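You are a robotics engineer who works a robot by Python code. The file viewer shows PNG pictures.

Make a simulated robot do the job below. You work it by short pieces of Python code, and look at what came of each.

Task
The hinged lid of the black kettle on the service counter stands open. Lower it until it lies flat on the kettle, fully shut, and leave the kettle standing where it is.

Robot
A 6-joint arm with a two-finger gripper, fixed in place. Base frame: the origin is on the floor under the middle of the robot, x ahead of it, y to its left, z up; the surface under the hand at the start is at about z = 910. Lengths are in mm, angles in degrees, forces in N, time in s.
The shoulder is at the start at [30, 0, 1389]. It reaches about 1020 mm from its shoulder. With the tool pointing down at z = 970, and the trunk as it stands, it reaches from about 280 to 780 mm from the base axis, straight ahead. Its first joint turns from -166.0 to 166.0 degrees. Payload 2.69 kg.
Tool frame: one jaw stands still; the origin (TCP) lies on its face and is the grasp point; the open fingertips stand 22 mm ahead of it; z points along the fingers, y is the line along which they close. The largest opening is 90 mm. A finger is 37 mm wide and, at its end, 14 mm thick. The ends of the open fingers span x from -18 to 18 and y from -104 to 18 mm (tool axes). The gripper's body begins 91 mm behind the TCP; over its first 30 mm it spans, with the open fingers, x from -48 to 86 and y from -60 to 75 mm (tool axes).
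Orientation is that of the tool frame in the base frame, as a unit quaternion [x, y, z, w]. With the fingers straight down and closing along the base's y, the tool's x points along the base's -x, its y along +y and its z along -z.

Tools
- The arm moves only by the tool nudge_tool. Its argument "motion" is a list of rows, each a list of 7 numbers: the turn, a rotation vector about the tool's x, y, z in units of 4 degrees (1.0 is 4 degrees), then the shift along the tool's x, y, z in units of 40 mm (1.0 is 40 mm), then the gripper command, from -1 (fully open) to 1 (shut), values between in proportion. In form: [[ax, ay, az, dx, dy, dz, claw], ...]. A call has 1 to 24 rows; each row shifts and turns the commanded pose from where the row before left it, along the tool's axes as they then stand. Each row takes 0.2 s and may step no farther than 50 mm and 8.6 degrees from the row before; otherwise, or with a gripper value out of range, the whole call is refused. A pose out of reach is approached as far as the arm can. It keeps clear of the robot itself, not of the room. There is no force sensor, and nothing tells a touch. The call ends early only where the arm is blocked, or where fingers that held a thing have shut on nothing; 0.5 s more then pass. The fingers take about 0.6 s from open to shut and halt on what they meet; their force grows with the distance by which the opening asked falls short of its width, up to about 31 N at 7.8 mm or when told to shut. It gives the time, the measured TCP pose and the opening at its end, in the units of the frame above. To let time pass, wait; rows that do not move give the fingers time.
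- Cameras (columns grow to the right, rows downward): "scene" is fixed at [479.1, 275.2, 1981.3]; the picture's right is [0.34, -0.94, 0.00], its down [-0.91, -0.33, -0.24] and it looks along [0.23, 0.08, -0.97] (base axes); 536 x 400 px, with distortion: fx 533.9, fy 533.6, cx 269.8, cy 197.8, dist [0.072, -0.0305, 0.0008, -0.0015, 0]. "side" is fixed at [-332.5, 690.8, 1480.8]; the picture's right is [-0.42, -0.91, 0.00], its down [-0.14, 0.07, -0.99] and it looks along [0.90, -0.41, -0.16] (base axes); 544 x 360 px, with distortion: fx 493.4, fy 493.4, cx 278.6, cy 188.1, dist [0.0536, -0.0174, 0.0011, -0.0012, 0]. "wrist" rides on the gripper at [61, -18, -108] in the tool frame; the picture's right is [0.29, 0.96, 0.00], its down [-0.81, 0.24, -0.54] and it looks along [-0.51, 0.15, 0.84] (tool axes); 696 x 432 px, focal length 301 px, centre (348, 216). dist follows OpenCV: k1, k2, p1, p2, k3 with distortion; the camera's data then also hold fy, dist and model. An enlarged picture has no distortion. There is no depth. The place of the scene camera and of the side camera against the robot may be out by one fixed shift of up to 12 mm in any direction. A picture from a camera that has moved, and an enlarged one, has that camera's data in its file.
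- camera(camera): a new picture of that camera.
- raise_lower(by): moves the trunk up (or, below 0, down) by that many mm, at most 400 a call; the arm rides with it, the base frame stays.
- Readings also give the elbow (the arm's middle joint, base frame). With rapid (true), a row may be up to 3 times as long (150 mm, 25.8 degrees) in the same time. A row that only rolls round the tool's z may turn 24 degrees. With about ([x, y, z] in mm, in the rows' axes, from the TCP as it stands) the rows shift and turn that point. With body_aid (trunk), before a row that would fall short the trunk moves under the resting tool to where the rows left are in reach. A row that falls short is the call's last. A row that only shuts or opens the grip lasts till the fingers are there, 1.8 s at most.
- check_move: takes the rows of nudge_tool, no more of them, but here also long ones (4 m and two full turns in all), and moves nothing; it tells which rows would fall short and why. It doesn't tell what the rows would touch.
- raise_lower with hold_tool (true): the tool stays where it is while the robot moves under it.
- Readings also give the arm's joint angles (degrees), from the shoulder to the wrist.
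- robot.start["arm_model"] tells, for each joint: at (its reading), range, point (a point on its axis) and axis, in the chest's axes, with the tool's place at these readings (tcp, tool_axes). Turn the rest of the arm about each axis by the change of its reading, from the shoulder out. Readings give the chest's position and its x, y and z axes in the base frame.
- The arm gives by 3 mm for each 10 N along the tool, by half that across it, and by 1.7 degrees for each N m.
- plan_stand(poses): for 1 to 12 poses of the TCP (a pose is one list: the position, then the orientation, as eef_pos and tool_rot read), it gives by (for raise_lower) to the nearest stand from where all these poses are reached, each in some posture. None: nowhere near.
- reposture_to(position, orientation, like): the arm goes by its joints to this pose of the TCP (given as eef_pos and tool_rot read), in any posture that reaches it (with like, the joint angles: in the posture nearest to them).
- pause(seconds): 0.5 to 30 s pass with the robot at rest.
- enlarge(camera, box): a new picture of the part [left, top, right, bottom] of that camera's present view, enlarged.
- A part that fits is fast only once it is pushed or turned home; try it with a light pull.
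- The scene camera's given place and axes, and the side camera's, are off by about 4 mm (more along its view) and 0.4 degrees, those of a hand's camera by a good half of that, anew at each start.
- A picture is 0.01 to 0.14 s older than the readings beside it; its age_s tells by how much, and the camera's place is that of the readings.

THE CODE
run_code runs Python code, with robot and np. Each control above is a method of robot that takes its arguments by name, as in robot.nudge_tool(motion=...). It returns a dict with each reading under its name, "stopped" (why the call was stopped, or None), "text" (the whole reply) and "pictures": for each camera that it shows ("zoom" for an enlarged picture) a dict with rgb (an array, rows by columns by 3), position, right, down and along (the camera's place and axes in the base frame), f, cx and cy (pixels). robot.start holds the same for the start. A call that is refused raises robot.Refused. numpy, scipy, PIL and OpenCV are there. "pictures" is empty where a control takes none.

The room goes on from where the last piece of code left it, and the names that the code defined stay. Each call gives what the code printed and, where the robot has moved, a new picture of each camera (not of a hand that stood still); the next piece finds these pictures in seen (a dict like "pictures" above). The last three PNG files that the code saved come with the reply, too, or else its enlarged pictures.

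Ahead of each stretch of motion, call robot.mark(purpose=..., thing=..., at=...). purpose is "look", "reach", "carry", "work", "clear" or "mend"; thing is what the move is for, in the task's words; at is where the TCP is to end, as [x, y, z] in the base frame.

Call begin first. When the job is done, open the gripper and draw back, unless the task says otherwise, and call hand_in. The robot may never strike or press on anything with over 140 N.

Request:
begin()

```text
The code runs in /workdir/runs/start0.
time: 0.0
eef_pos: [472.0, 114.9, 1390.4]
tool_rot: [0.001, 1.0, 0.0, -0.001]
grip_width: 90.1
joint angles: [-14.6, 9.9, 0.0, 109.8, 0.0, 60.2, 14.6]
elbow: [136.6, 29.7, 1783.0]
trunk travel left (down, up): [-458.0, 82.0]
chest position: [2.6, 0.6, 1389.5]
chest axes: [[1.0, 0.0004, -0.0023], [-0.0004, 1.0, -0.0005], [0.0023, 0.0005, 1.0]]
at 0 s; pictures: scene, wrist, side
```

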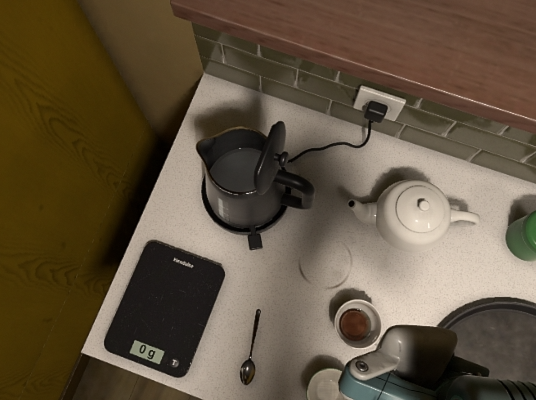

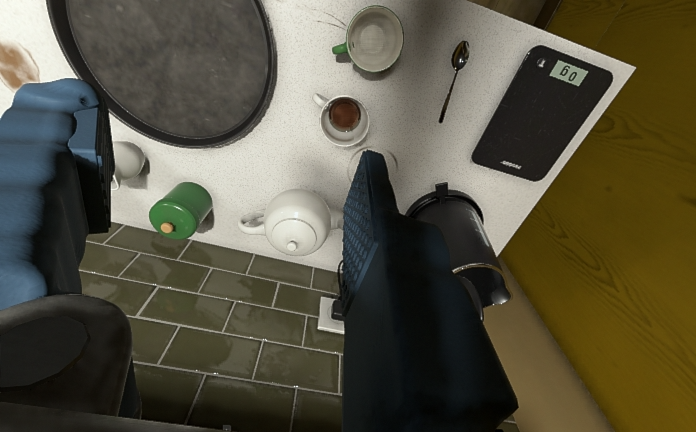

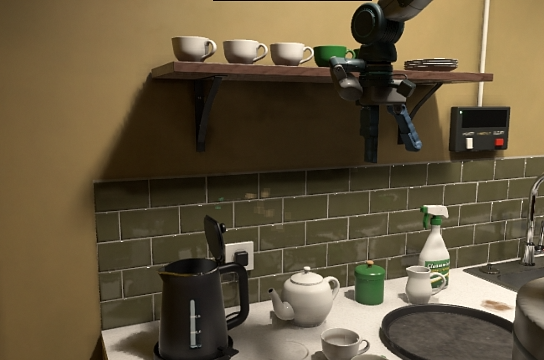

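```python
print(robot.start.keys())
print(robot.start['arm_model'])
from PIL import Image
Z={}
r=robot.enlarge(camera='scene',box=[180,105,330,255]); Z['scene']=r['pictures']['zoom']; print(r['text'])
r=robot.enlarge(camera='side',box=[130,200,290,360]); Z['side']=r['pictures']['zoom']; print(r['text'])
for k,v in Z.items():
    print(k,{a:b for a,b in v.items() if a!='rgb'}, v['rgb'].shape)
```

```text
dict_keys(['stopped', 'text', 'time', 'eef_pos', 'tool_rot', 'grip_width', 'joint angles', 'elbow', 'trunk travel left (down, up)', 'chest position', 'chest axes', 'pictures', 'arm_model'])
{'at': [-14.61, 9.95, 0.0, 109.81, -0.03, 60.16, 14.6], 'range': [[-164.0, 164.0], [-84.0, 118.0], [0.0, 0.0], [2.0, 147.0], [-164.0, 164.0], [-115.0, 115.0], [-172.0, 172.0]], 'point': [[27.2, -0.6, -172.4], [26.8, -0.6, 0.7], [46.9, 4.6, 120.6], [131.4, 26.7, 393.7], [251.1, 57.9, 368.8], [465.3, 113.7, 242.9], [465.5, 113.7, 172.9]], 'axis': [[0.0023, 0.0005, -1.0], [-0.2522, 0.9677, -0.0001], [0.0, 0.0, 0.0], [-0.2522, 0.9677, -0.0001], [0.8412, 0.2191, -0.4944], [-0.2524, 0.9676, -0.0006], [0.0036, 0.0004, -1.0]], 'slides': [False, False, False, False, False, False, False], 'tcp': [466.1, 113.7, 4.9], 'tool_axes': [[-1.0, -0.0004, -0.0036], [-0.0004, 1.0, 0.0004], [0.0036, 0.0004, -1.0]]}
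2.64 times; it has an f, cx and cy of its own
2.26 times; it has an f, cx and cy of its own
scene {'position': array([ 479.1,  275.2, 1981.3]), 'right': array([ 0.3424, -0.9395,  0.    ]), 'down': array([-0.9116, -0.3323, -0.2419]), 'along': array([ 0.2272,  0.0828, -0.9703]), 'f': 1410.2, 'cx': 306.7, 'cy': 244.6, 'age_s': 0.126} (396, 536, 3)
side {'position': array([-332.5,  690.8, 1480.8]), 'right': array([-0.417 , -0.9089,  0.    ]), 'down': array([-0.1442,  0.0661, -0.9873]), 'along': array([ 0.8974, -0.4117, -0.1586]), 'f': 1112.7, 'cx': 425.7, 'cy': -26.6, 'age_s': 0.132} (358, 544, 3)
at 0 s; pictures: 002_zoom.png, 003_zoom.png
```

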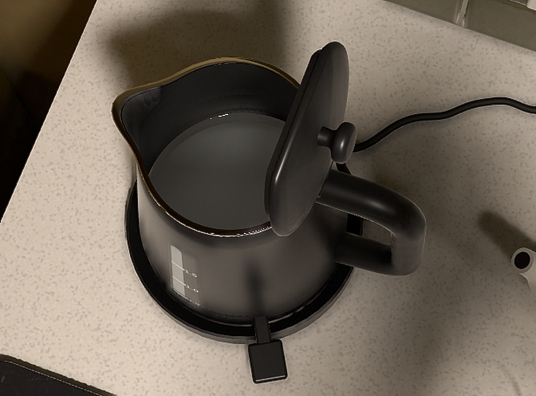

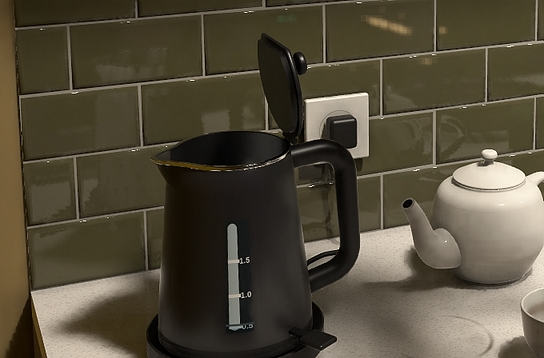

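```python
r=robot.enlarge(camera='scene',box=[190,115,320,212]); Z['scene2']=r['pictures']['zoom']; print(r['text'])
r=robot.enlarge(camera='side',box=[150,208,260,281]); Z['side2']=r['pictures']['zoom']; print(r['text'])
r=robot.enlarge(camera='wrist',box=[380,175,580,325]); Z['wrist2']=r['pictures']['zoom']; print(r['text'])
def save(p,name,s=2,g=0.6):
    a=(255*(p['rgb']/255.)**g).astype(np.uint8)
    im=Image.fromarray(a); im=im.resize((im.width*s,im.height*s),Image.BICUBIC); im.save(name)
for k in ['scene2','side2','wrist2']:
    v=Z[k]
    print(k,{a:b for a,b in v.items() if a!='rgb'}, v['rgb'].shape)
    save(v,k+'.png')
```

```text
4.08 times; it has an f, cx and cy of its own
4.92 times; it has an f, cx and cy of its own
2.88 times; it has an f, cx and cy of its own
scene2 {'position': array([ 479.1,  275.2, 1981.3]), 'right': array([ 0.3424, -0.9395,  0.    ]), 'down': array([-0.9116, -0.3323, -0.2419]), 'along': array([ 0.2272,  0.0828, -0.9703]), 'f': 2180.0, 'cx': 328.0, 'cy': 337.6, 'age_s': 0.126} (396, 536, 3)
side2 {'position': array([-332.5,  690.8, 1480.8]), 'right': array([-0.417 , -0.9089,  0.    ]), 'down': array([-0.1442,  0.0661, -0.9873]), 'along': array([ 0.8974, -0.4117, -0.1586]), 'f': 2426.6, 'cx': 632.1, 'cy': -97.3, 'age_s': 0.132} (358, 544, 3)
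wrist2 {'position': array([ 412.8,   96.8, 1497.5]), 'right': array([-2.899e-01,  9.571e-01, -6.000e-04]), 'down': array([0.808 , 0.2451, 0.5358]), 'along': array([ 0.5128,  0.1549, -0.8443]), 'f': 866.3, 'cx': -32.2, 'cy': 118.1, 'age_s': 0.131} (432, 696, 3)
at 0 s; pictures: scene2.png, side2.png, wrist2.png
```

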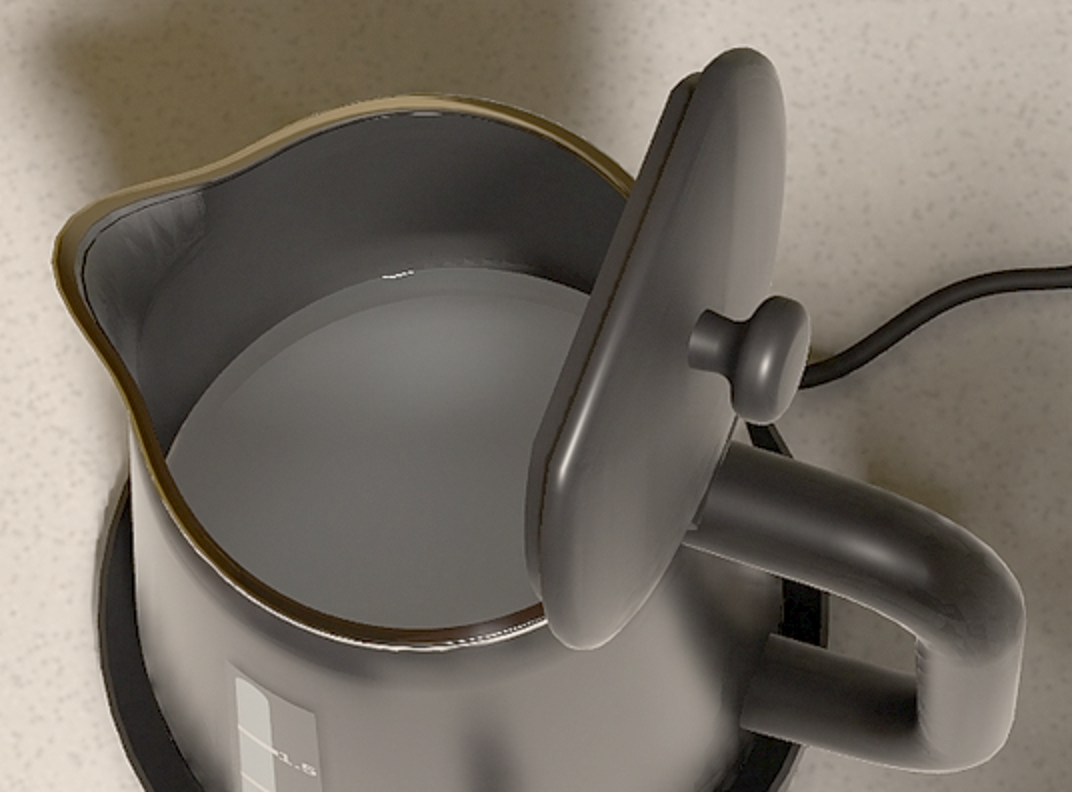

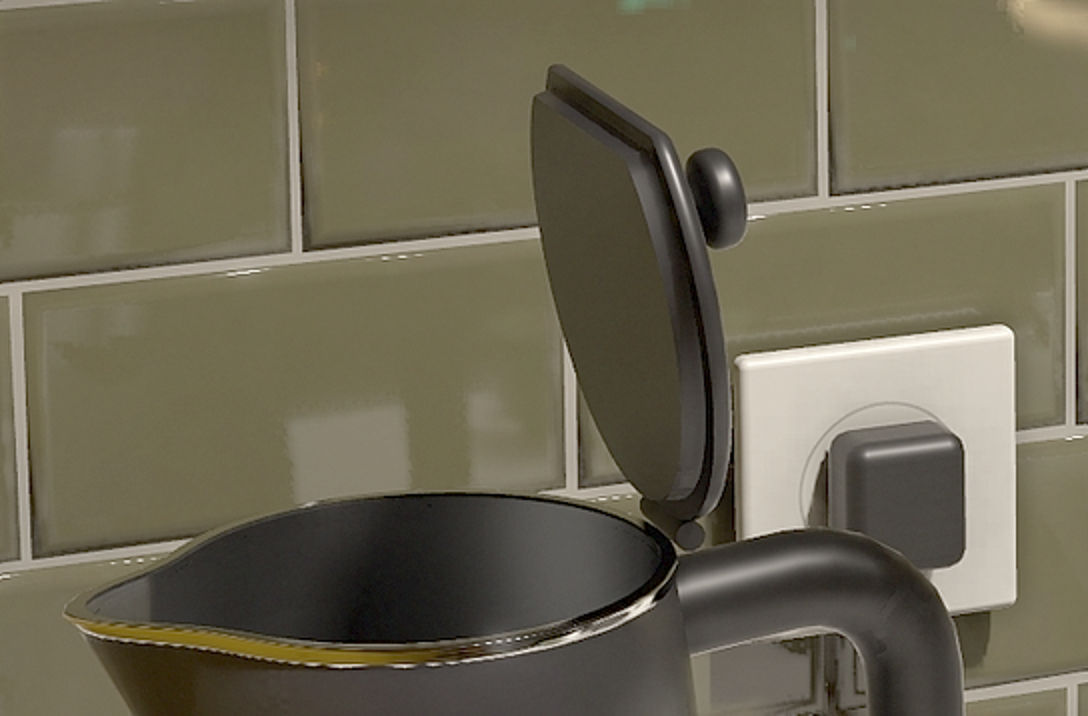

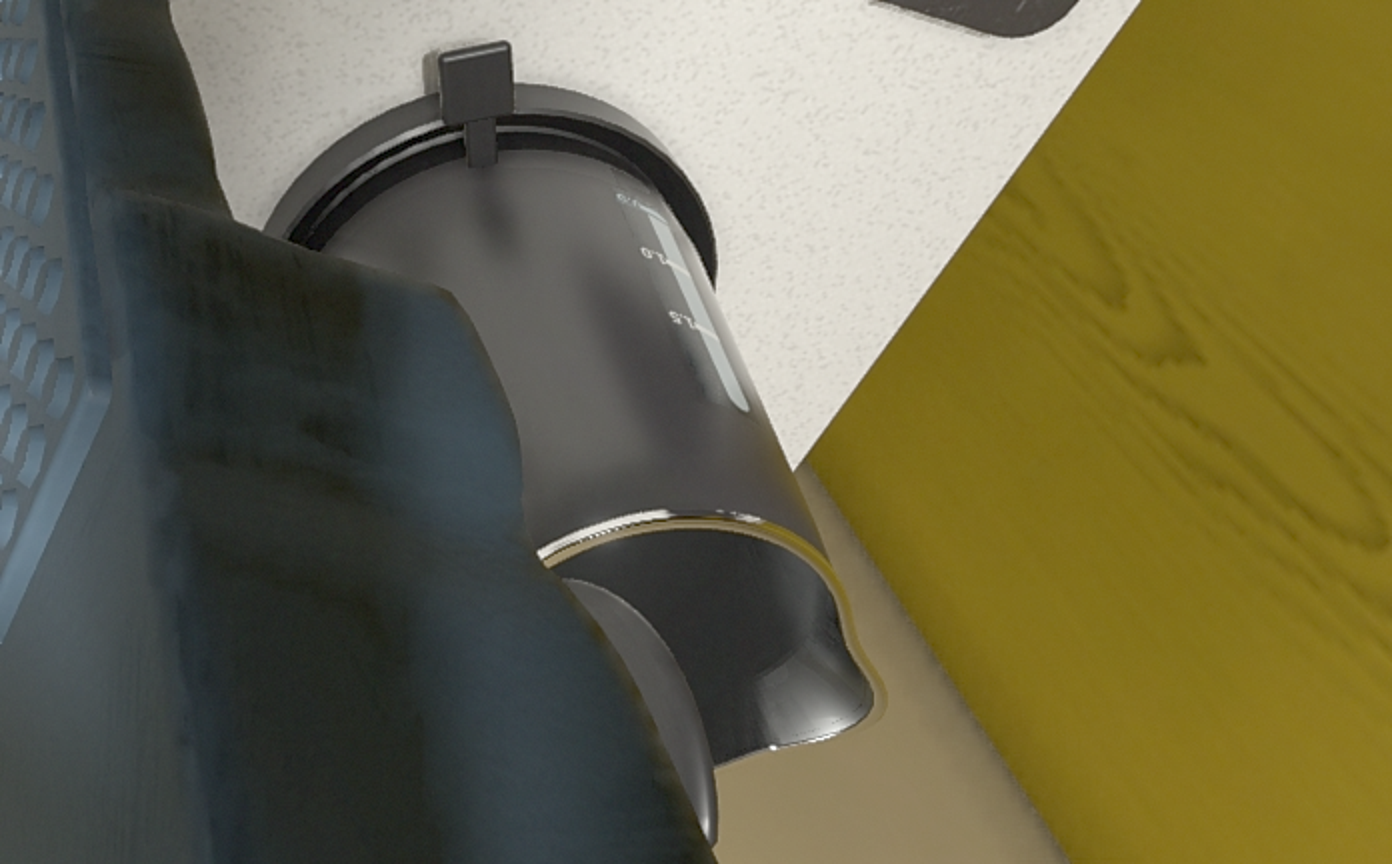

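```python
def ray(p,u,v,s=1):
    if s!=1: u=(u+.5)/s-.5; v=(v+.5)/s-.5
    d=p['along']+p['right']*(u-p['cx'])/p['f']+p['down']*(v-p['cy'])/p['f']
    return np.array(p['position'],float),d/np.linalg.norm(d)
def tri(*rs):
    A=np.zeros((3,3));b=np.zeros(3)
    for o,d in rs:
        M=np.eye(3)-np.outer(d,d);A+=M;b+=M@o
    x=np.linalg.solve(A,b)
    return x.round(1),[round(float(np.linalg.norm(np.cross(x-o,d))),1) for o,d in rs]
def onz(r,z):
    o,d=r; return o+d*(z-o[2])/d[2]
def proj(p,X,s=1):
    X=np.atleast_2d(X)-p['position']; z=X@p['along']
    uv=np.c_[X@p['right']/z*p['f']+p['cx'],X@p['down']/z*p['f']+p['cy']]
    return (uv+.5)*s-.5
S,D,W=Z['scene2'],Z['side2'],Z['wrist2']
print('spout',tri(ray(S,57,245,2),ray(D,65,610,2)),tri(ray(S,57,245,2),ray(D,65,610,2),ray(W,883,715,2)))
print('knob',tri(ray(S,772,360,2),ray(D,717,198,2)))
print('far corner',tri(ray(S,712,68,2),ray(D,556,66,2)))
print('near corner',tri(ray(S,565,465,2),ray(D,662,135,2)))
print('switch',tri(ray(Z['scene'],268,361),ray(Z['side'],318,338)),tri(ray(Z['scene'],268,361),ray(Z['side'],318,338),ray(W,476,84,2)))
print('gauge top',tri(ray(S,248,680,2),ray(Z['side'],232,224)),tri(ray(S,248,680,2),ray(Z['side'],232,224),ray(W,743,411,2)))
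for z in [1110,1120,1130]:
    print(z)
    print([onz(ray(S,u,v,2),z)[:2].round() for u,v in [(420,97),(530,120),(625,180),(165,505),(250,600),(400,648),(540,622)]])
    print([onz(ray(D,u,v,2),z)[:2].round() for u,v in [(300,505),(450,491),(600,505),(678,555),(620,610),(500,645),(380,655)]])
    print([onz(ray(W,u,v,2),z)[:2].round() for u,v in [(545,557),(620,524),(700,517),(780,532),(830,570)]])
```

```text
spout (array([ 722.7,  497.8, 1131.5]), [2.8, 2.8]) (array([ 722.9,  497.1, 1128.4]), [1.3, 5.1, 4.0])
knob (array([ 724.8,  343.9, 1209.9]), [2.5, 2.5])
far corner (array([ 765.4,  370.5, 1235.8]), [2.2, 2.2])
near corner (array([ 685.4,  369.6, 1235.8]), [2.3, 2.3])
switch (array([627.4, 361.9, 960.1]), [3.2, 3.2]) (array([627.3, 360.7, 958.1]), [1.9, 4.8, 3.0])
gauge top (array([ 660.9,  436. , 1076.4]), [2.0, 2.0]) (array([ 661. ,  435.2, 1074.1]), [0.7, 3.7, 3.1])
1110
[array([785., 440.]), array([788., 417.]), array([783., 393.]), array([682., 458.]), array([669., 434.]), array([671., 401.]), array([686., 376.])]
[array([850., 418.]), array([846., 380.]), array([818., 349.]), array([771., 343.]), array([737., 369.]), array([724., 401.]), array([729., 428.])]
[array([704., 376.]), array([686., 391.]), array([676., 412.]), array([675., 438.]), array([684., 460.])]
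1120
[array([782., 438.]), array([785., 415.]), array([779., 392.]), array([680., 456.]), array([667., 432.]), array([668., 400.]), array([683., 375.])]
[array([818., 425.]), array([814., 388.]), array([787., 358.]), array([741., 352.]), array([708., 377.]), array([695., 409.]), array([700., 436.])]
[array([697., 369.]), array([679., 383.]), array([670., 404.]), array([668., 429.]), array([677., 451.])]
1130
[array([778., 437.]), array([781., 413.]), array([776., 390.]), array([678., 454.]), array([665., 430.]), array([666., 398.]), array([681., 374.])]
[array([786., 432.]), array([782., 397.]), array([756., 367.]), array([712., 362.]), array([679., 386.]), array([667., 417.]), array([671., 443.])]
[array([689., 361.]), array([672., 376.]), array([663., 396.]), array([661., 420.]), array([670., 442.])]
at 0 s; pictures: none, as the robot has not moved
```

```python
r=robot.enlarge(camera='side',box=[300,50,480,170]); Z['hand']=r['pictures']['zoom']
r=robot.enlarge(camera='side',box=[130,25,330,157]); Z['shelfD']=r['pictures']['zoom']
r=robot.enlarge(camera='scene',box=[150,0,350,150]); Z['shelfS']=r['pictures']['zoom']
for k in ['hand','shelfD','shelfS']: save(Z[k],k+'.png')
from scipy.spatial.transform import Rotation as Rot
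P0=np.array(robot.start['eef_pos']);R0=Rot.from_quat(robot.start['tool_rot'])
for q in [(0,0,0),(0,0,22),(18,0,22),(-18,0,22),(0,14,22),(0,-90,22),(0,-104,22),(61,-18,-108)]:
    print(q,proj(Z['hand'],P0+R0.apply(q),2).round())
for x in [705,710,715,724]:
    o,d=ray(D,690,535,2); print('hinge',(o+d*(x-o[0])/d[0]).round(1))
```

```text
(0, 0, 0) [[452. 629.]]
(0, 0, 22) [[450. 695.]]
(18, 0, 22) [[483. 701.]]
(-18, 0, 22) [[418. 689.]]
(0, 14, 22) [[414. 697.]]
(0, -90, 22) [[668. 682.]]
(0, -104, 22) [[701. 681.]]
(61, -18, -108) [[628. 292.]]
hinge [ 705.   360.9 1136.6]
hinge [ 710.   359.3 1134.9]
hinge [ 715.   357.7 1133.3]
hinge [ 724.   354.9 1130.3]
at 0 s; pictures: hand.png, shelfD.png, shelfS.png
```

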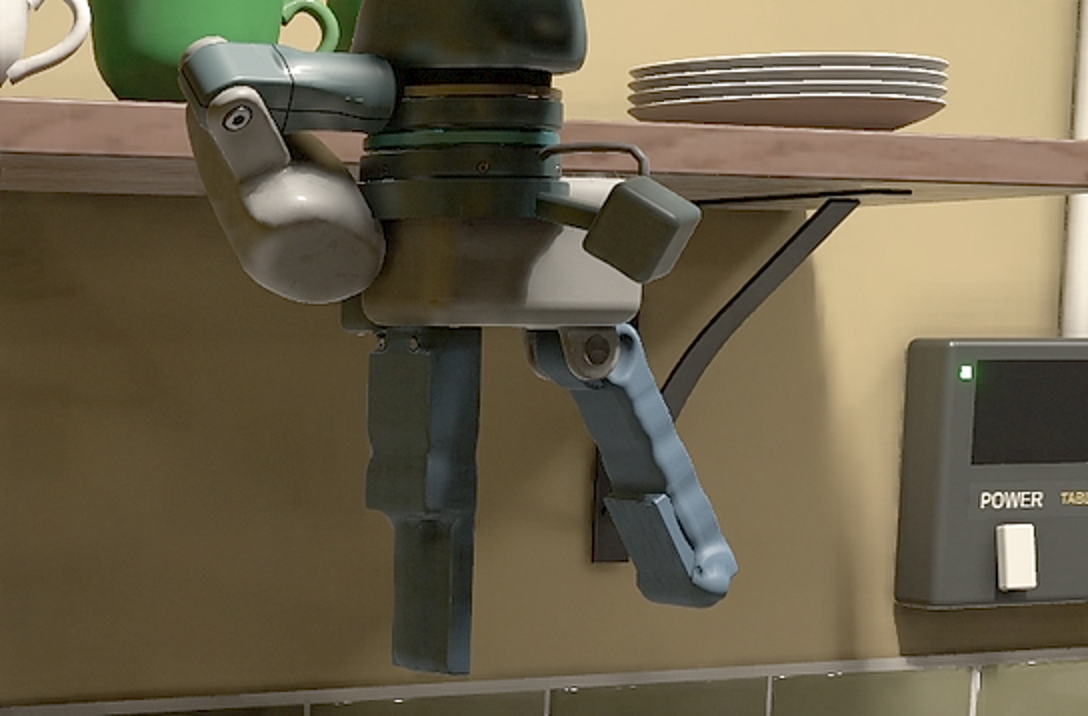

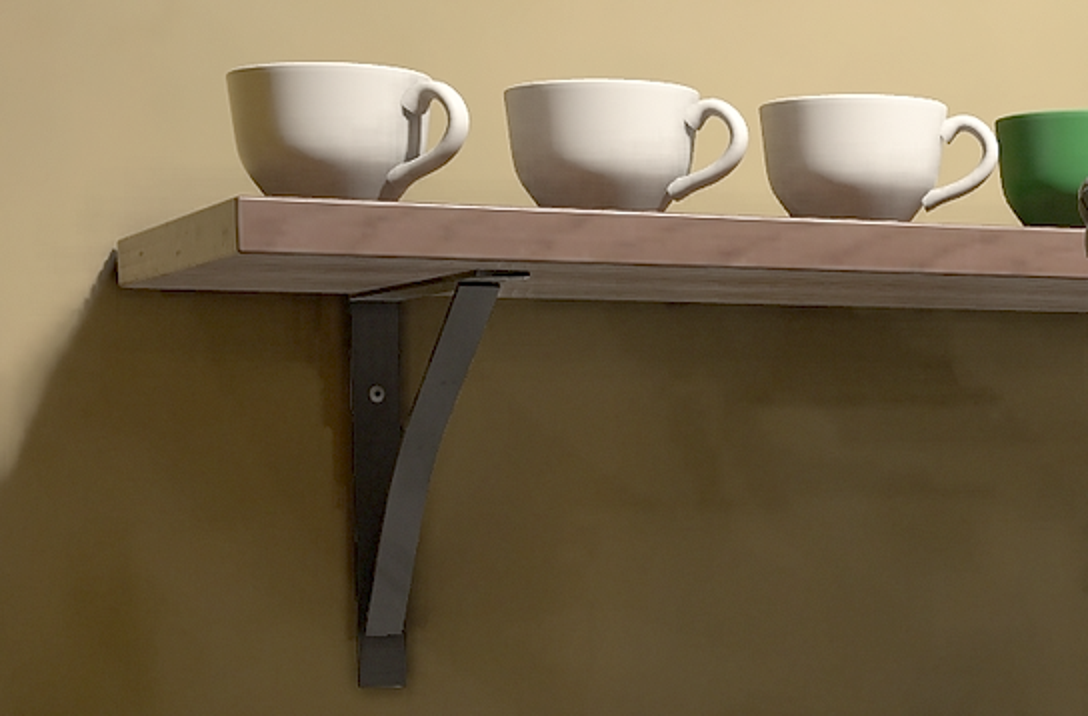

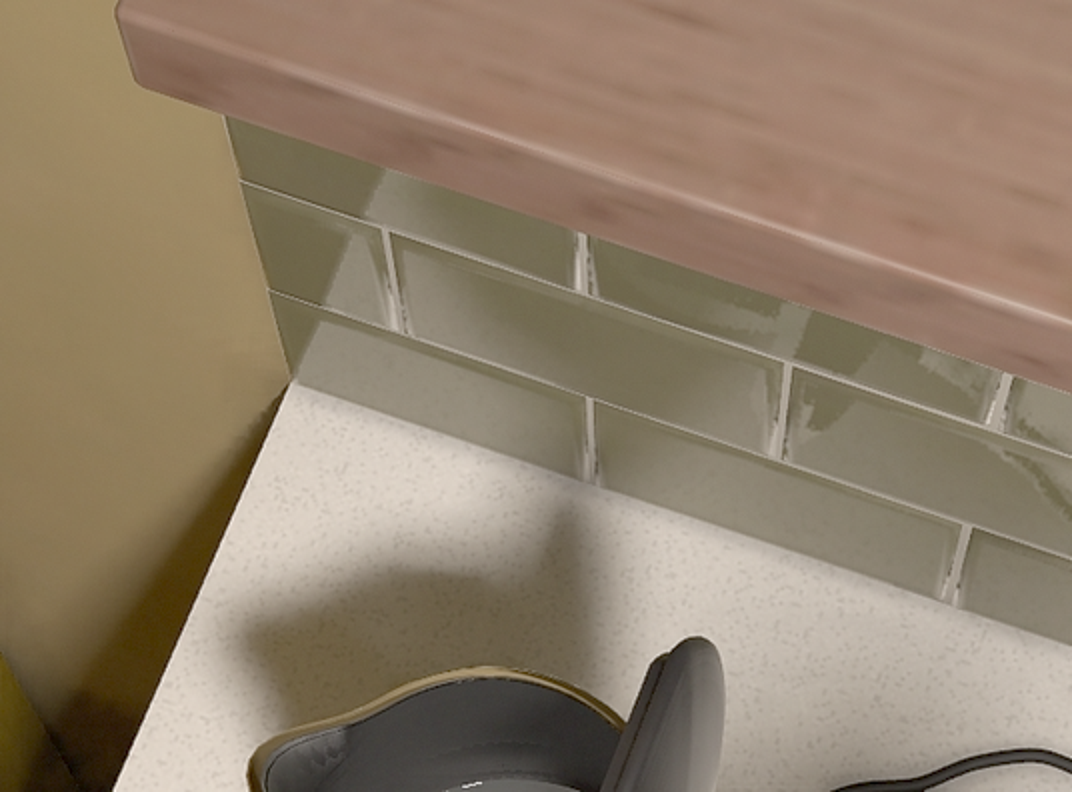

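```python
print('shelf low corner',tri(ray(Z['shelfS'],137,84,2),ray(Z['shelfD'],239,252,2)))
print('shelf top corner',tri(ray(Z['shelfS'],118,5,2),ray(Z['shelfD'],239,198,2)))
print('counter corner',tri(ray(Z['shelfS'],293,380,2),ray(Z['side'],31,291)),tri(ray(Z['shelfS'],293,380,2),ray(Z['side'],31,291)))
o,d=ray(Z['shelfD'],383,686,2); print('bracket foot',o+d*(930-o[0])/d[0])
o,d=ray(Z['shelfD'],480,283,2); print('bracket top',o+d*(780-o[0])/d[0])
r=robot.enlarge(camera='wrist',box=[290,130,450,230]); Z['fw']=r['pictures']['zoom']; save(Z['fw'],'fw.png')
for q in [(0,0,0),(0,0,22),(18,0,22),(-18,0,22),(0,14,22),(12,0,22),(12,8,22),(12,0,18),(12,0,14)]:
    print(q,proj(Z['fw'],P0+R0.apply(q),2).round())
r=robot.enlarge(camera='wrist',box=[400,20,660,200]); Z['scW']=r['pictures']['zoom']; save(Z['scW'],'scW.png')
r=robot.enlarge(camera='scene',box=[300,270,520,400]); Z['hS']=r['pictures']['zoom']; save(Z['hS'],'hS.png')
```

```text
shelf low corner (array([ 707. ,  449.6, 1555.7]), [1.2, 1.2])
shelf top corner (array([ 708.2,  449.2, 1575.9]), [0.6, 0.6])
counter corner (array([943.6, 598.4, 919.6]), [3.2, 3.2]) (array([943.6, 598.4, 919.6]), [3.2, 3.2])
bracket foot [ 930.          336.32296767 1370.37957935]
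bracket top [ 780.          332.15768365 1551.79509221]
(0, 0, 0) [[511. 636.]]
(0, 0, 22) [[511. 434.]]
(18, 0, 22) [[614. 128.]]
(-18, 0, 22) [[421. 702.]]
(0, 14, 22) [[752. 501.]]
(12, 0, 22) [[578. 235.]]
(12, 8, 22) [[723. 277.]]
(12, 0, 18) [[580. 264.]]
(12, 0, 14) [[582. 295.]]
at 0 s; pictures: fw.png, scW.png, hS.png
```

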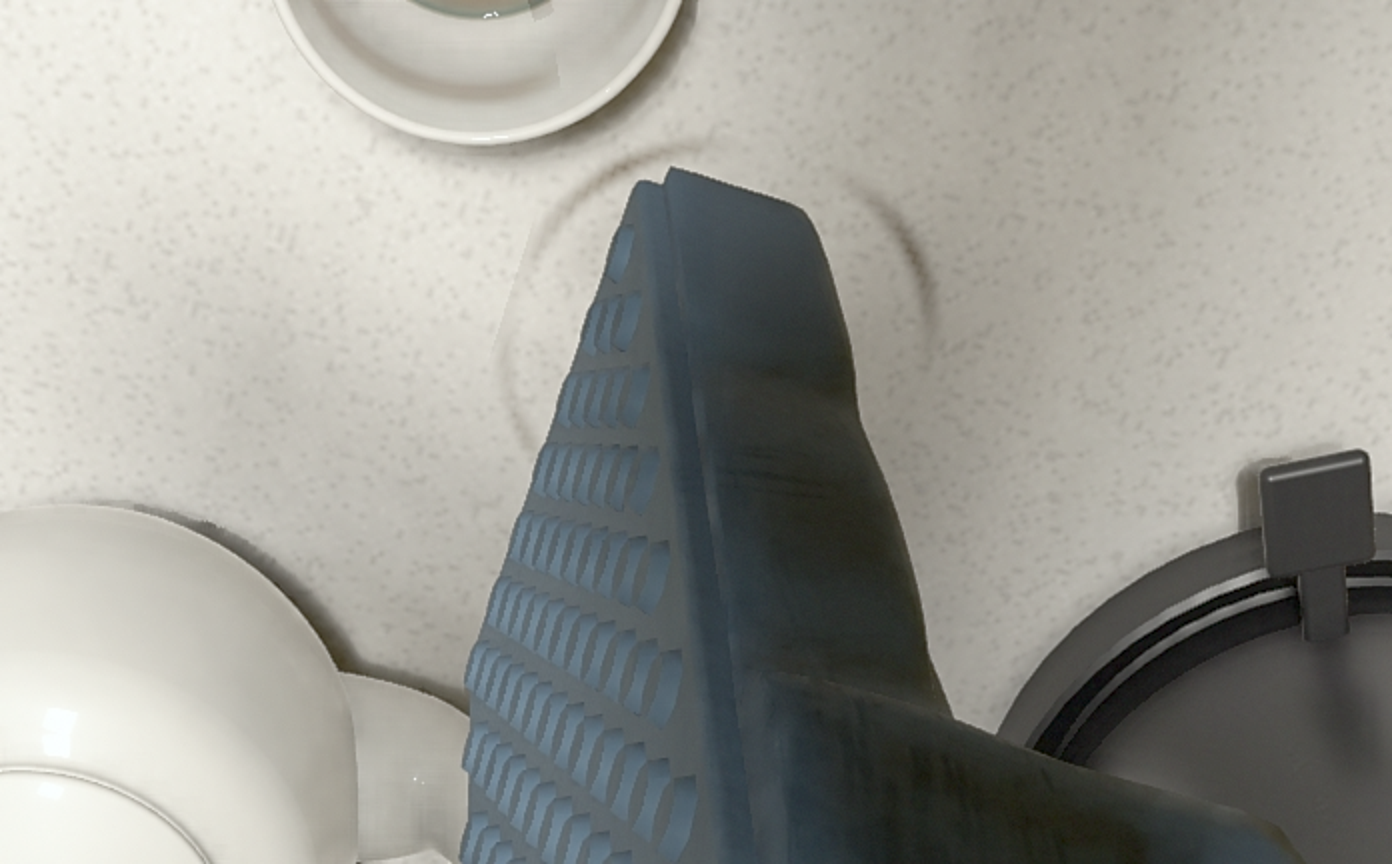

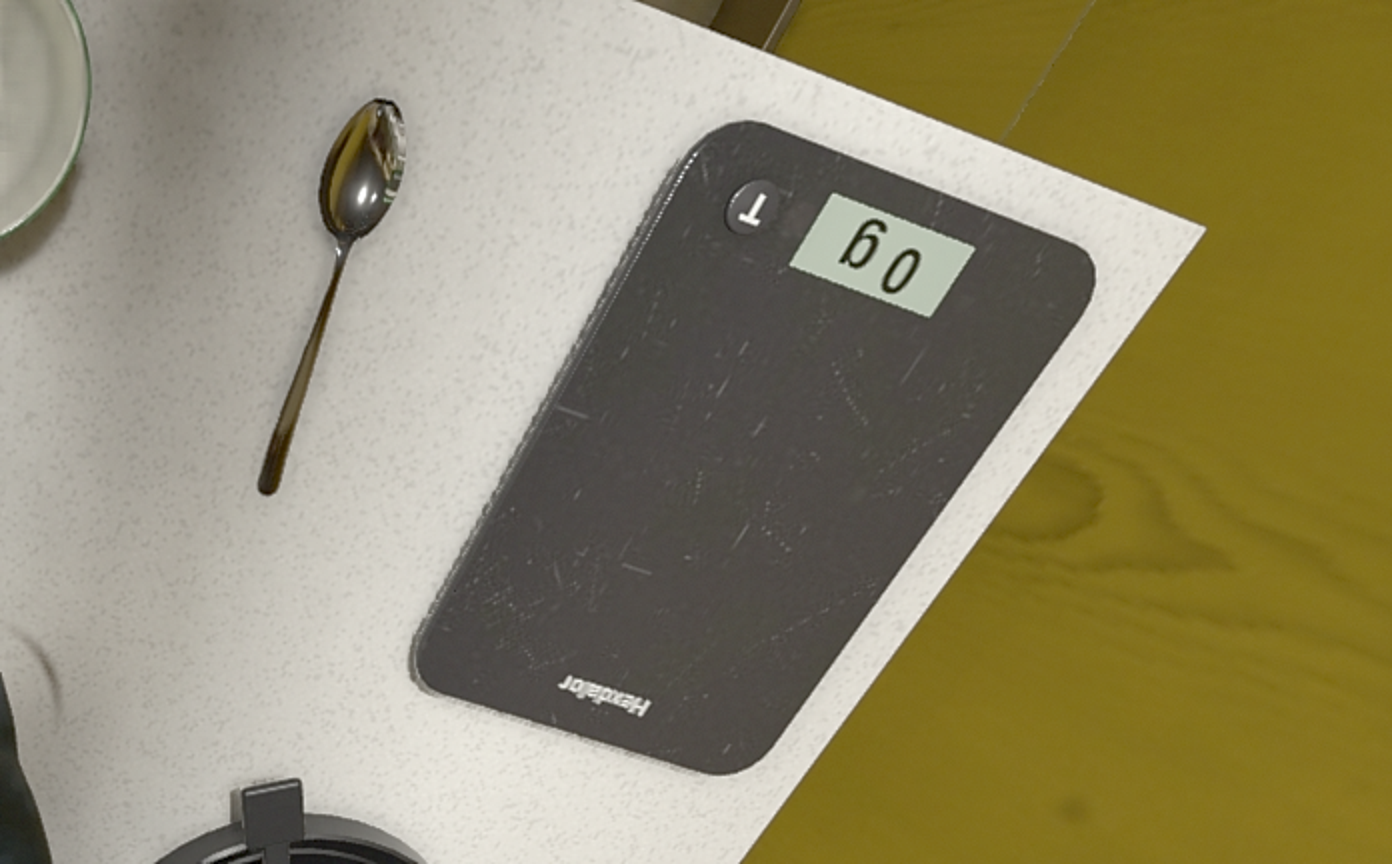

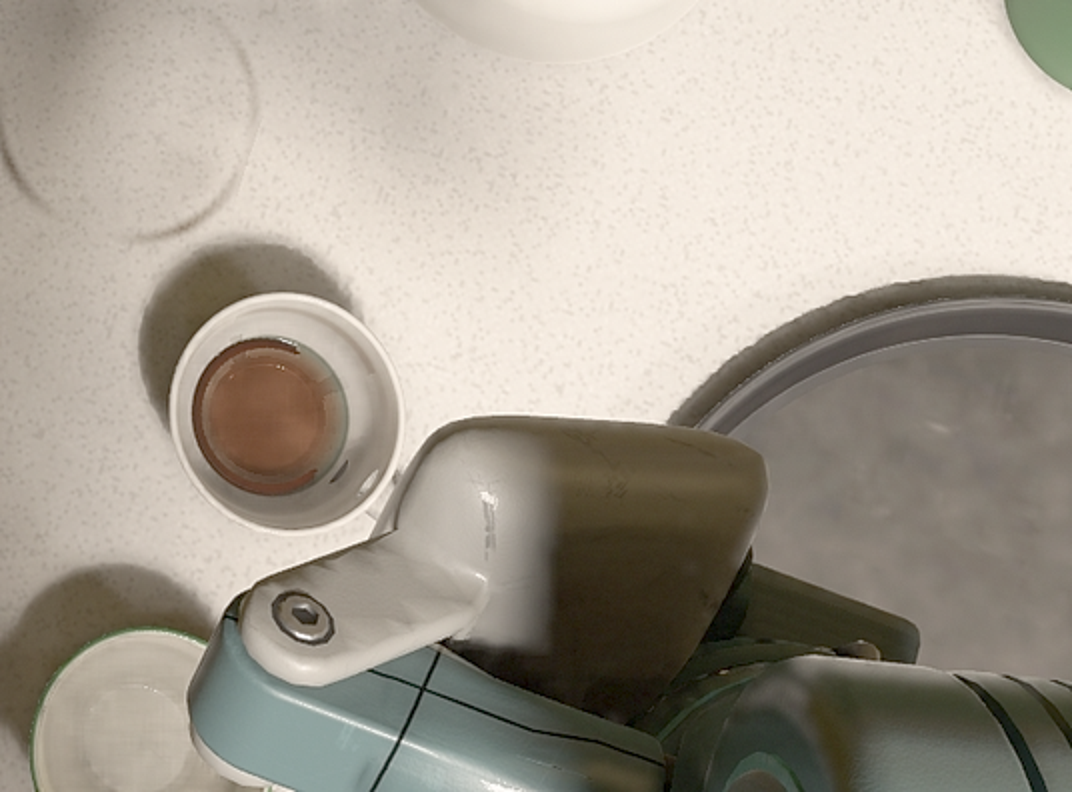

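```python
b,_=tri(ray(Z['hS'],303,617,2),ray(Z['hand'],236,117,2)); print('bolt?',b,_,R0.inv().apply(b-P0-[0,0,8]))
b,_=tri(ray(Z['hS'],303,617,2),ray(Z['hand'],205,42,2)); print('bolt?',b,_,R0.inv().apply(b-P0-[0,0,8]))
for uv in [(480,418),(765,460),(190,700),(920,630)]:
    print(uv,[R0.inv().apply(onz(ray(Z['hS'],*uv,2),z)-P0-[0,0,8]).round() for z in (1500,1550)])
def Rphi(phi,tilt=0):
    return Rot.from_euler('x',phi,degrees=True)*Rot.from_euler('y',-tilt,degrees=True)*Rot.from_quat([0,1,0,0])
def rows_for(P,R,poses,claw):
    rows=[]
    for i,(p,r) in enumerate(poses):
        d=R.inv().apply(np.array(p)-P)/40; a=(R.inv()*r).as_rotvec(degrees=True)/4
        c=claw[i] if hasattr(claw,'__len__') else claw
        rows.append([*map(float,a),*map(float,d),float(c)]); P=np.array(p);R=r
    return rows
TIP=np.array([0,0,22.])
R1=Rphi(50); P1=np.array([724,308,1208.])-R1.apply(TIP)
from scipy.spatial.transform import Slerp
sl=Slerp([0,1],Rot.concatenate([R0,R1]))
C=np.array([590,195,1245.])
N=14
ts=np.linspace(0,1,N+1)[1:]; ts=0.5*ts+0.5*(3*ts**2-2*ts**3)
poses=[((1-t)**2*P0+2*t*(1-t)*C+t*t*P1, sl(t)) for t in ts]
box=np.array([[x,y,z] for x in(-100,86) for y in(-60,110) for z in(-91,-200)]+[[x,y,-300] for x in(-60,60) for y in(-60,60)])
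for p,r in poses:
    X=p+r.apply(box); 
    print(p.round(), np.hypot(np.maximum(707-X[:,0],0),np.maximum(1545-X[:,2],0)).min().round())
rows=rows_for(P0,R0,poses,np.clip(np.linspace(-0.7,2.5,N),-1,1))
print(np.linalg.norm(np.array(rows)[:,3:6],axis=1).max()*40,np.linalg.norm(np.array(rows)[:,:3],axis=1).max()*4)
R2=Rphi(28);P2=np.array([724,432,1152.])-R2.apply(TIP)
print(robot.check_move(motion=rows+rows_for(P1,R1,[(P2,R2)],1))['text'])
```

```text
bolt? [ 478.6  199.2 1552.1] [1.7, 1.7] [  -6.12397455   84.31272397 -153.71272397]
bolt? [ 480.3  206.  1575.1] [1.5, 1.5] [  -7.76436787   91.11606437 -176.71606437]
(480, 418) [array([ -50.,   58., -102.]), array([ -46.,   68., -152.])]
(765, 460) [array([ -61.,    8., -102.]), array([ -55.,   24., -152.])]
(190, 700) [array([  13.,   91., -102.]), array([  11.,   98., -152.])]
(920, 630) [array([ -42.,  -25., -102.]), array([ -38.,   -6., -152.])]
[ 482.  122. 1378.] 124.0
[ 496.  131. 1363.] 111.0
[ 512.  142. 1345.] 95.0
[ 530.  155. 1327.] 76.0
[ 550.  169. 1309.] 58.0
[ 572.  183. 1292.] 45.0
[ 594.  199. 1276.] 44.0
[ 617.  215. 1262.] 30.0
[ 639.  230. 1250.] 15.0
[ 660.  246. 1240.] 31.0
[ 680.  260. 1233.] 48.0
[ 698.  272. 1228.] 63.0
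[ 713.  283. 1224.] 75.0
[ 724.  291. 1222.] 84.0
31.494660317926296 4.446085991587349
every row is in reach
at 0 s; pictures: scene, wrist, side
```

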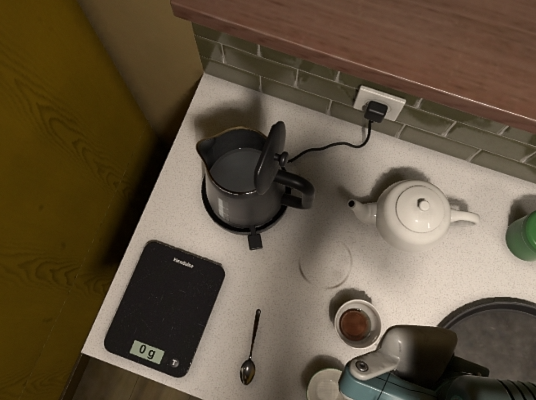

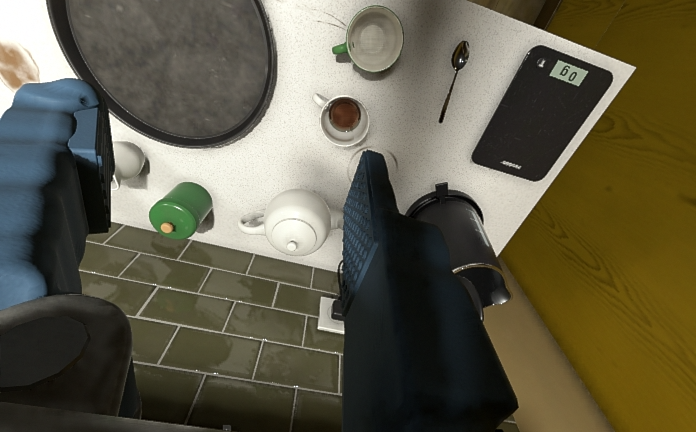

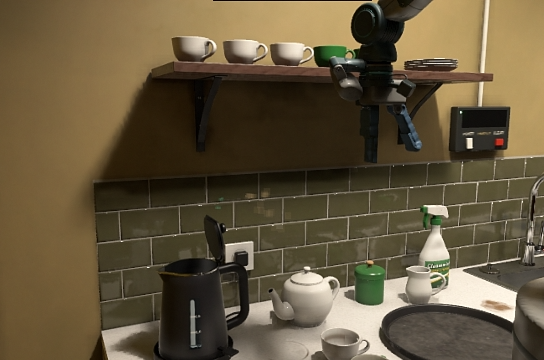

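```python
C=np.array([565,195,1222.])
poses=[((1-t)**2*P0+2*t*(1-t)*C+t*t*P1, sl(1-(1-t)**1.5)) for t in ts]
box=np.array([[x,y,z] for x in(-70,86) for y in(-60,110) for z in(-91,-200)]+[[x,y,-300] for x in(-60,60) for y in(-60,60)])
cl=[np.hypot(np.maximum(707-(p+r.apply(box))[:,0],0),np.maximum(1545-(p+r.apply(box))[:,2],0)).min().round() for p,r in poses]
print(cl)
rows=rows_for(P0,R0,poses,np.clip(np.linspace(-0.7,2.5,N),-1,1))
ck=robot.check_move(motion=rows)['text']; print(ck)
if min(cl)>40 and 'every row' in ck:
    robot.mark(purpose='reach',thing='lid of the black kettle',at=P1.tolist())
    st=robot.nudge_tool(motion=rows); print(st['text'])
    r=robot.enlarge(camera='side',box=[150,190,310,296]); Z['d3']=r['pictures']['zoom']; save(Z['d3'],'d3.png')
    r=robot.enlarge(camera='scene',box=[190,100,350,220]); Z['s3']=r['pictures']['zoom']; save(Z['s3'],'s3.png')
```

```text
[np.float64(156.0), np.float64(145.0), np.float64(132.0), np.float64(116.0), np.float64(99.0), np.float64(85.0), np.float64(65.0), np.float64(46.0), np.float64(43.0), np.float64(56.0), np.float64(69.0), np.float64(77.0), np.float64(82.0), np.float64(84.0)]
every row is in reach
time: 4.0
eef_pos: [724.0, 292.0, 1224.0]
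tool_rot: [0.001, 0.907, 0.421, 0.001]
grip_width: 0.1
joint angles: [-9.0, 58.9, 0.0, 66.2, 58.9, 61.8, -24.1]
elbow: [394.9, 57.5, 1563.5]
joints allow a turn about the tool's z of: [190.0, -140.0]
trunk travel left (down, up): [-458.0, 82.0]
chest position: [4.4, 1.7, 1388.4]
chest axes: [[1.0, 0.0, -0.0041], [0.0, 1.0, -0.0007], [0.0041, 0.0007, 1.0]]
at 4 s; pictures: scene, wrist, side, d3.png, s3.png
```

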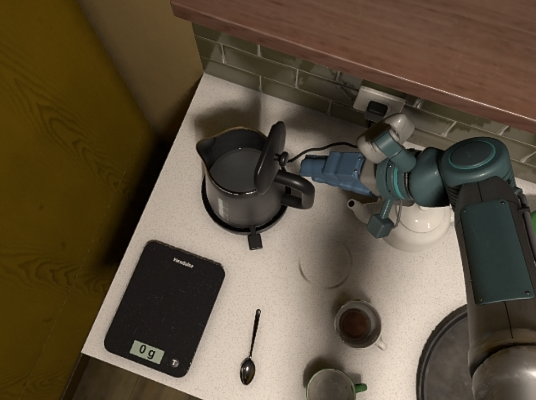

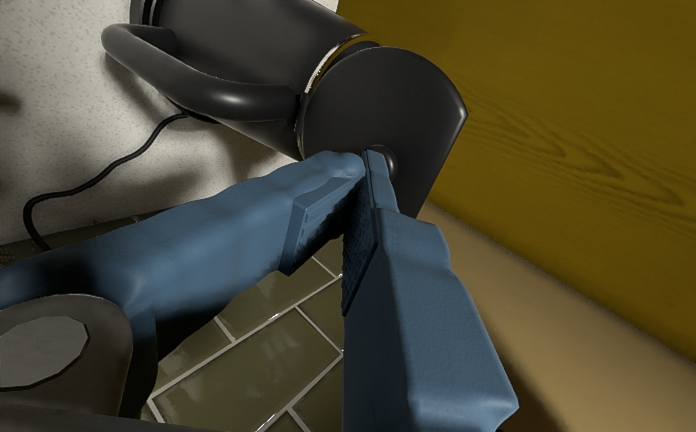

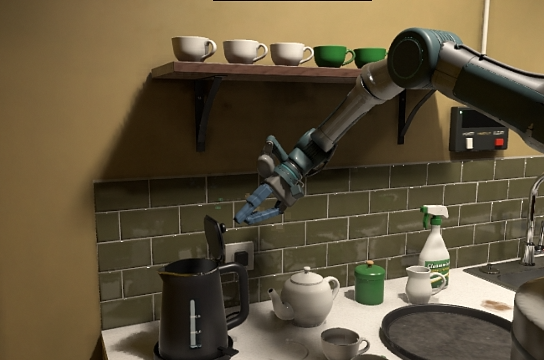

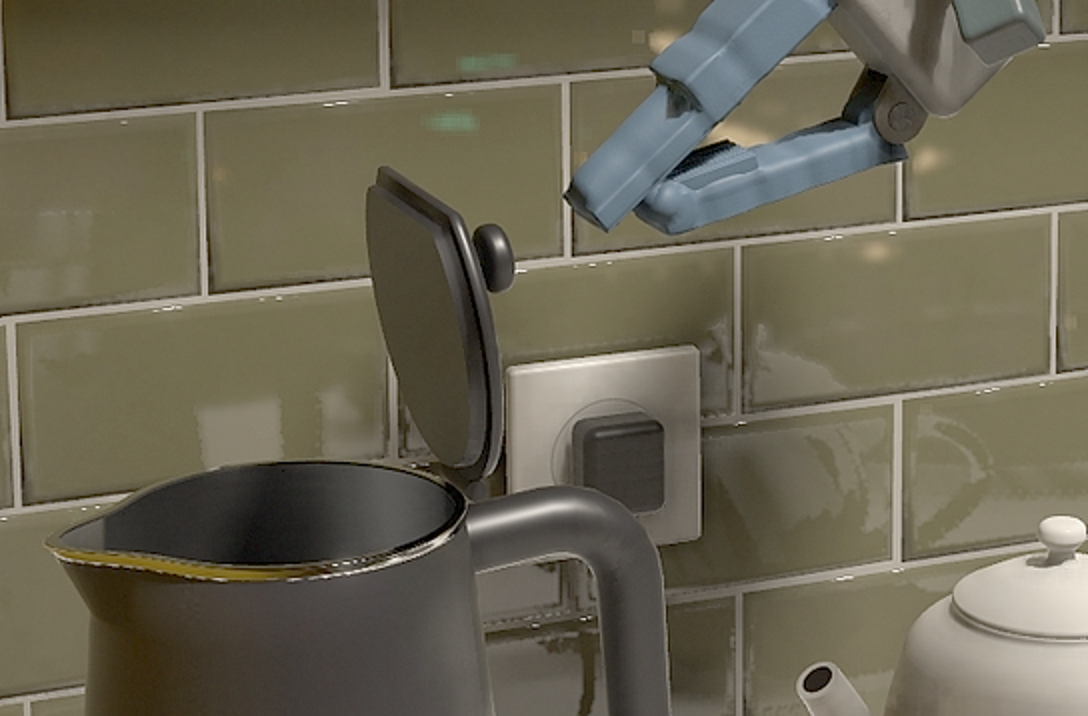

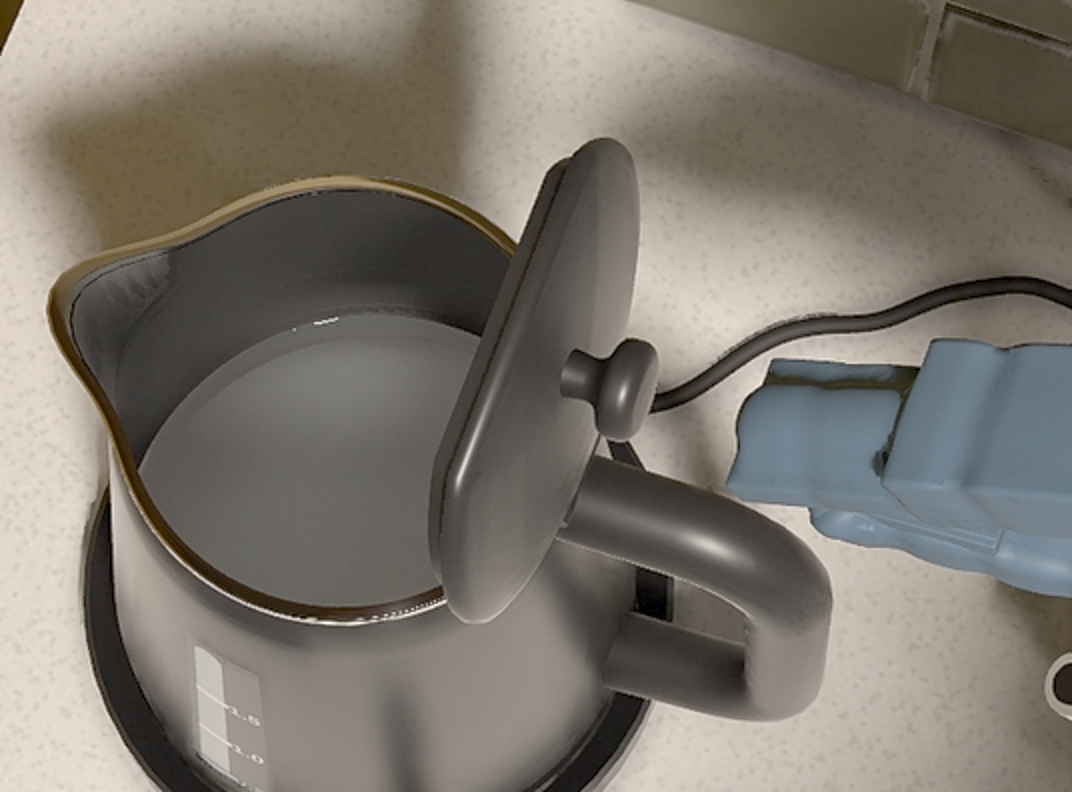

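```python
Pm=np.array(st['eef_pos']);Rm=Rot.from_quat(st['tool_rot'])
for nm,a,b in [('near',(728,484),(607,231)),('far',(772,360),(564,195))]:
    X,e=tri(ray(Z['s3'],*a,2),ray(Z['d3'],*b,2)); print(nm,X,e)
print('model',Pm+Rm.apply([16,3,22]),Pm+Rm.apply([-16,3,22]))
o,d=ray(Z['fw'],671,167,2); o=R0.inv().apply(o-P0); d=R0.inv().apply(d); print('tip corner in tool',o+d*(22-o[2])/d[2])
o,d=ray(Z['fw'],805,210,2); o=R0.inv().apply(o-P0); d=R0.inv().apply(d); print('tip corner2 in tool',o+d*(22-o[2])/d[2])
r=robot.enlarge(camera='wrist',box=[240,20,520,200]); Z['w3']=r['pictures']['zoom']; save(Z['w3'],'w3.png')
w=seen['wrist']
print('corner',tri(ray(S,565,465,2),ray(w,467,114)),tri(ray(D,662,135,2),ray(w,467,114)))
for X in [(685.4,369.6,1228),(724.8,343.9,1202),(712,358.5,1126),(725,338,1203)]: print(X,proj(Z['w3'],X,2).round())
```

```text
near [ 707.3  312.1 1220.4] [0.1, 0.1]
far [ 737.3  314.3 1226.6] [2.5, 2.5]
model [ 708.06141863  310.78197245 1212.07527213] [ 740.06129062  310.69697127 1212.10637949]
tip corner in tool [16.92329823  3.45485332 22.        ]
tip corner2 in tool [16.76052633 10.87709689 22.        ]
corner (array([ 685. ,  368.1, 1230.5]), [0.9, 0.9]) (array([ 685.4,  370.7, 1233. ]), [3.5, 3.5])
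(685.4, 369.6, 1228) [[1094.  455.]]
(724.8, 343.9, 1202) [[668. 694.]]
(712, 358.5, 1126) [[350. 361.]]
(725, 338, 1203) [[646. 706.]]
at 4 s; pictures: w3.png
```

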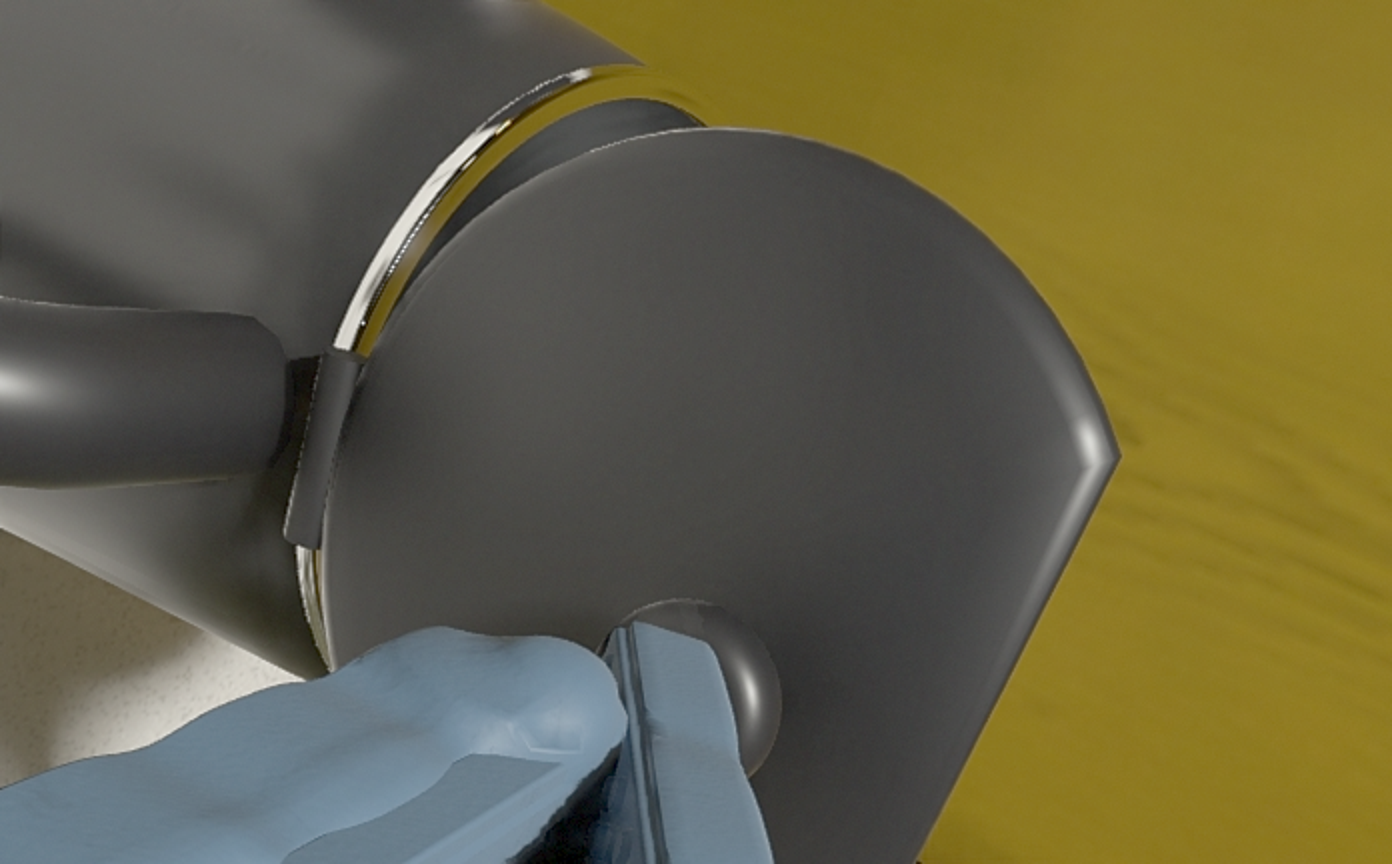

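```python
H=np.array([725,357.5,1126.]); CT=np.array([0,9,22.])
def phi_of(th): return 24+(50-24)*np.clip(th,0,70)/70
def pose_at(th,extra=0,ru=75):
    t=np.radians(th); u=np.array([0,np.cos(t),np.sin(t)]); n=np.array([0,-np.sin(t),np.cos(t)])
    ph=phi_of(th); R=Rphi(ph)
    K=H+ru*u+(29+5*abs(np.sin(np.radians(th-ph)))+extra)*n
    return K-R.apply(CT),R
pa=[pose_at(84,12),pose_at(84,4)]+[pose_at(t) for t in (82,77,71,65,59,53,47,42)]
pb=[pose_at(t) for t in (36,30,24,18,12,7,3,0)]
for p,r in pa+pb: print(p.round(1))
ck=robot.check_move(motion=rows_for(Pm,Rm,pa+pb,1))['text']; print(ck)
if 'every row' in ck:
    robot.mark(purpose='work',thing='lid of the black kettle',at=pa[-1][0].tolist())
    st=robot.nudge_tool(motion=rows_for(Pm,Rm,pa,1)); print(st['text'])
    r=robot.enlarge(camera='side',box=[140,200,270,286]); Z['d4']=r['pictures']['zoom']; save(Z['d4'],'d4.png')
    r=robot.enlarge(camera='scene',box=[190,100,350,220]); Z['s4']=r['pictures']['zoom']; save(Z['s4'],'s4.png')
```

```text
[ 725.   299.1 1212.4]
[ 725.   307.1 1211.6]
[ 725.   314.  1211.9]
[ 725.   321.3 1213.4]
[ 725.   330.2 1214.2]
[ 725.   339.2 1214.8]
[ 725.   348.2 1214.6]
[ 725.   357.1 1213.5]
[ 725.   365.8 1211.5]
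[ 725.   372.7 1209.1]
[ 725.   380.6 1205.7]
[ 725.   387.7 1201.8]
[ 725.   394.4 1197.3]
[ 725.   400.6 1192.1]
[ 725.   406.1 1186.4]
[ 725.   410.3 1181.2]
[ 725.   413.3 1176.9]
[ 725.   415.3 1173.5]
every row is in reach
time: 7.0
eef_pos: [724.8, 371.1, 1209.4]
tool_rot: [-0.001, 0.941, 0.34, -0.002]
grip_width: 0.1
joint angles: [-17.6, 62.1, 0.0, 57.1, 46.6, 57.1, -7.7]
elbow: [388.1, 114.5, 1545.5]
joints allow a turn about the tool's z of: [180.0, -160.0]
trunk travel left (down, up): [-458.0, 82.0]
chest position: [6.6, 1.2, 1388.2]
chest axes: [[1.0, 0.0, -0.0042], [0.0, 1.0, -0.0013], [0.0042, 0.0013, 1.0]]
at 7 s; pictures: scene, wrist, side, d4.png, s4.png
```

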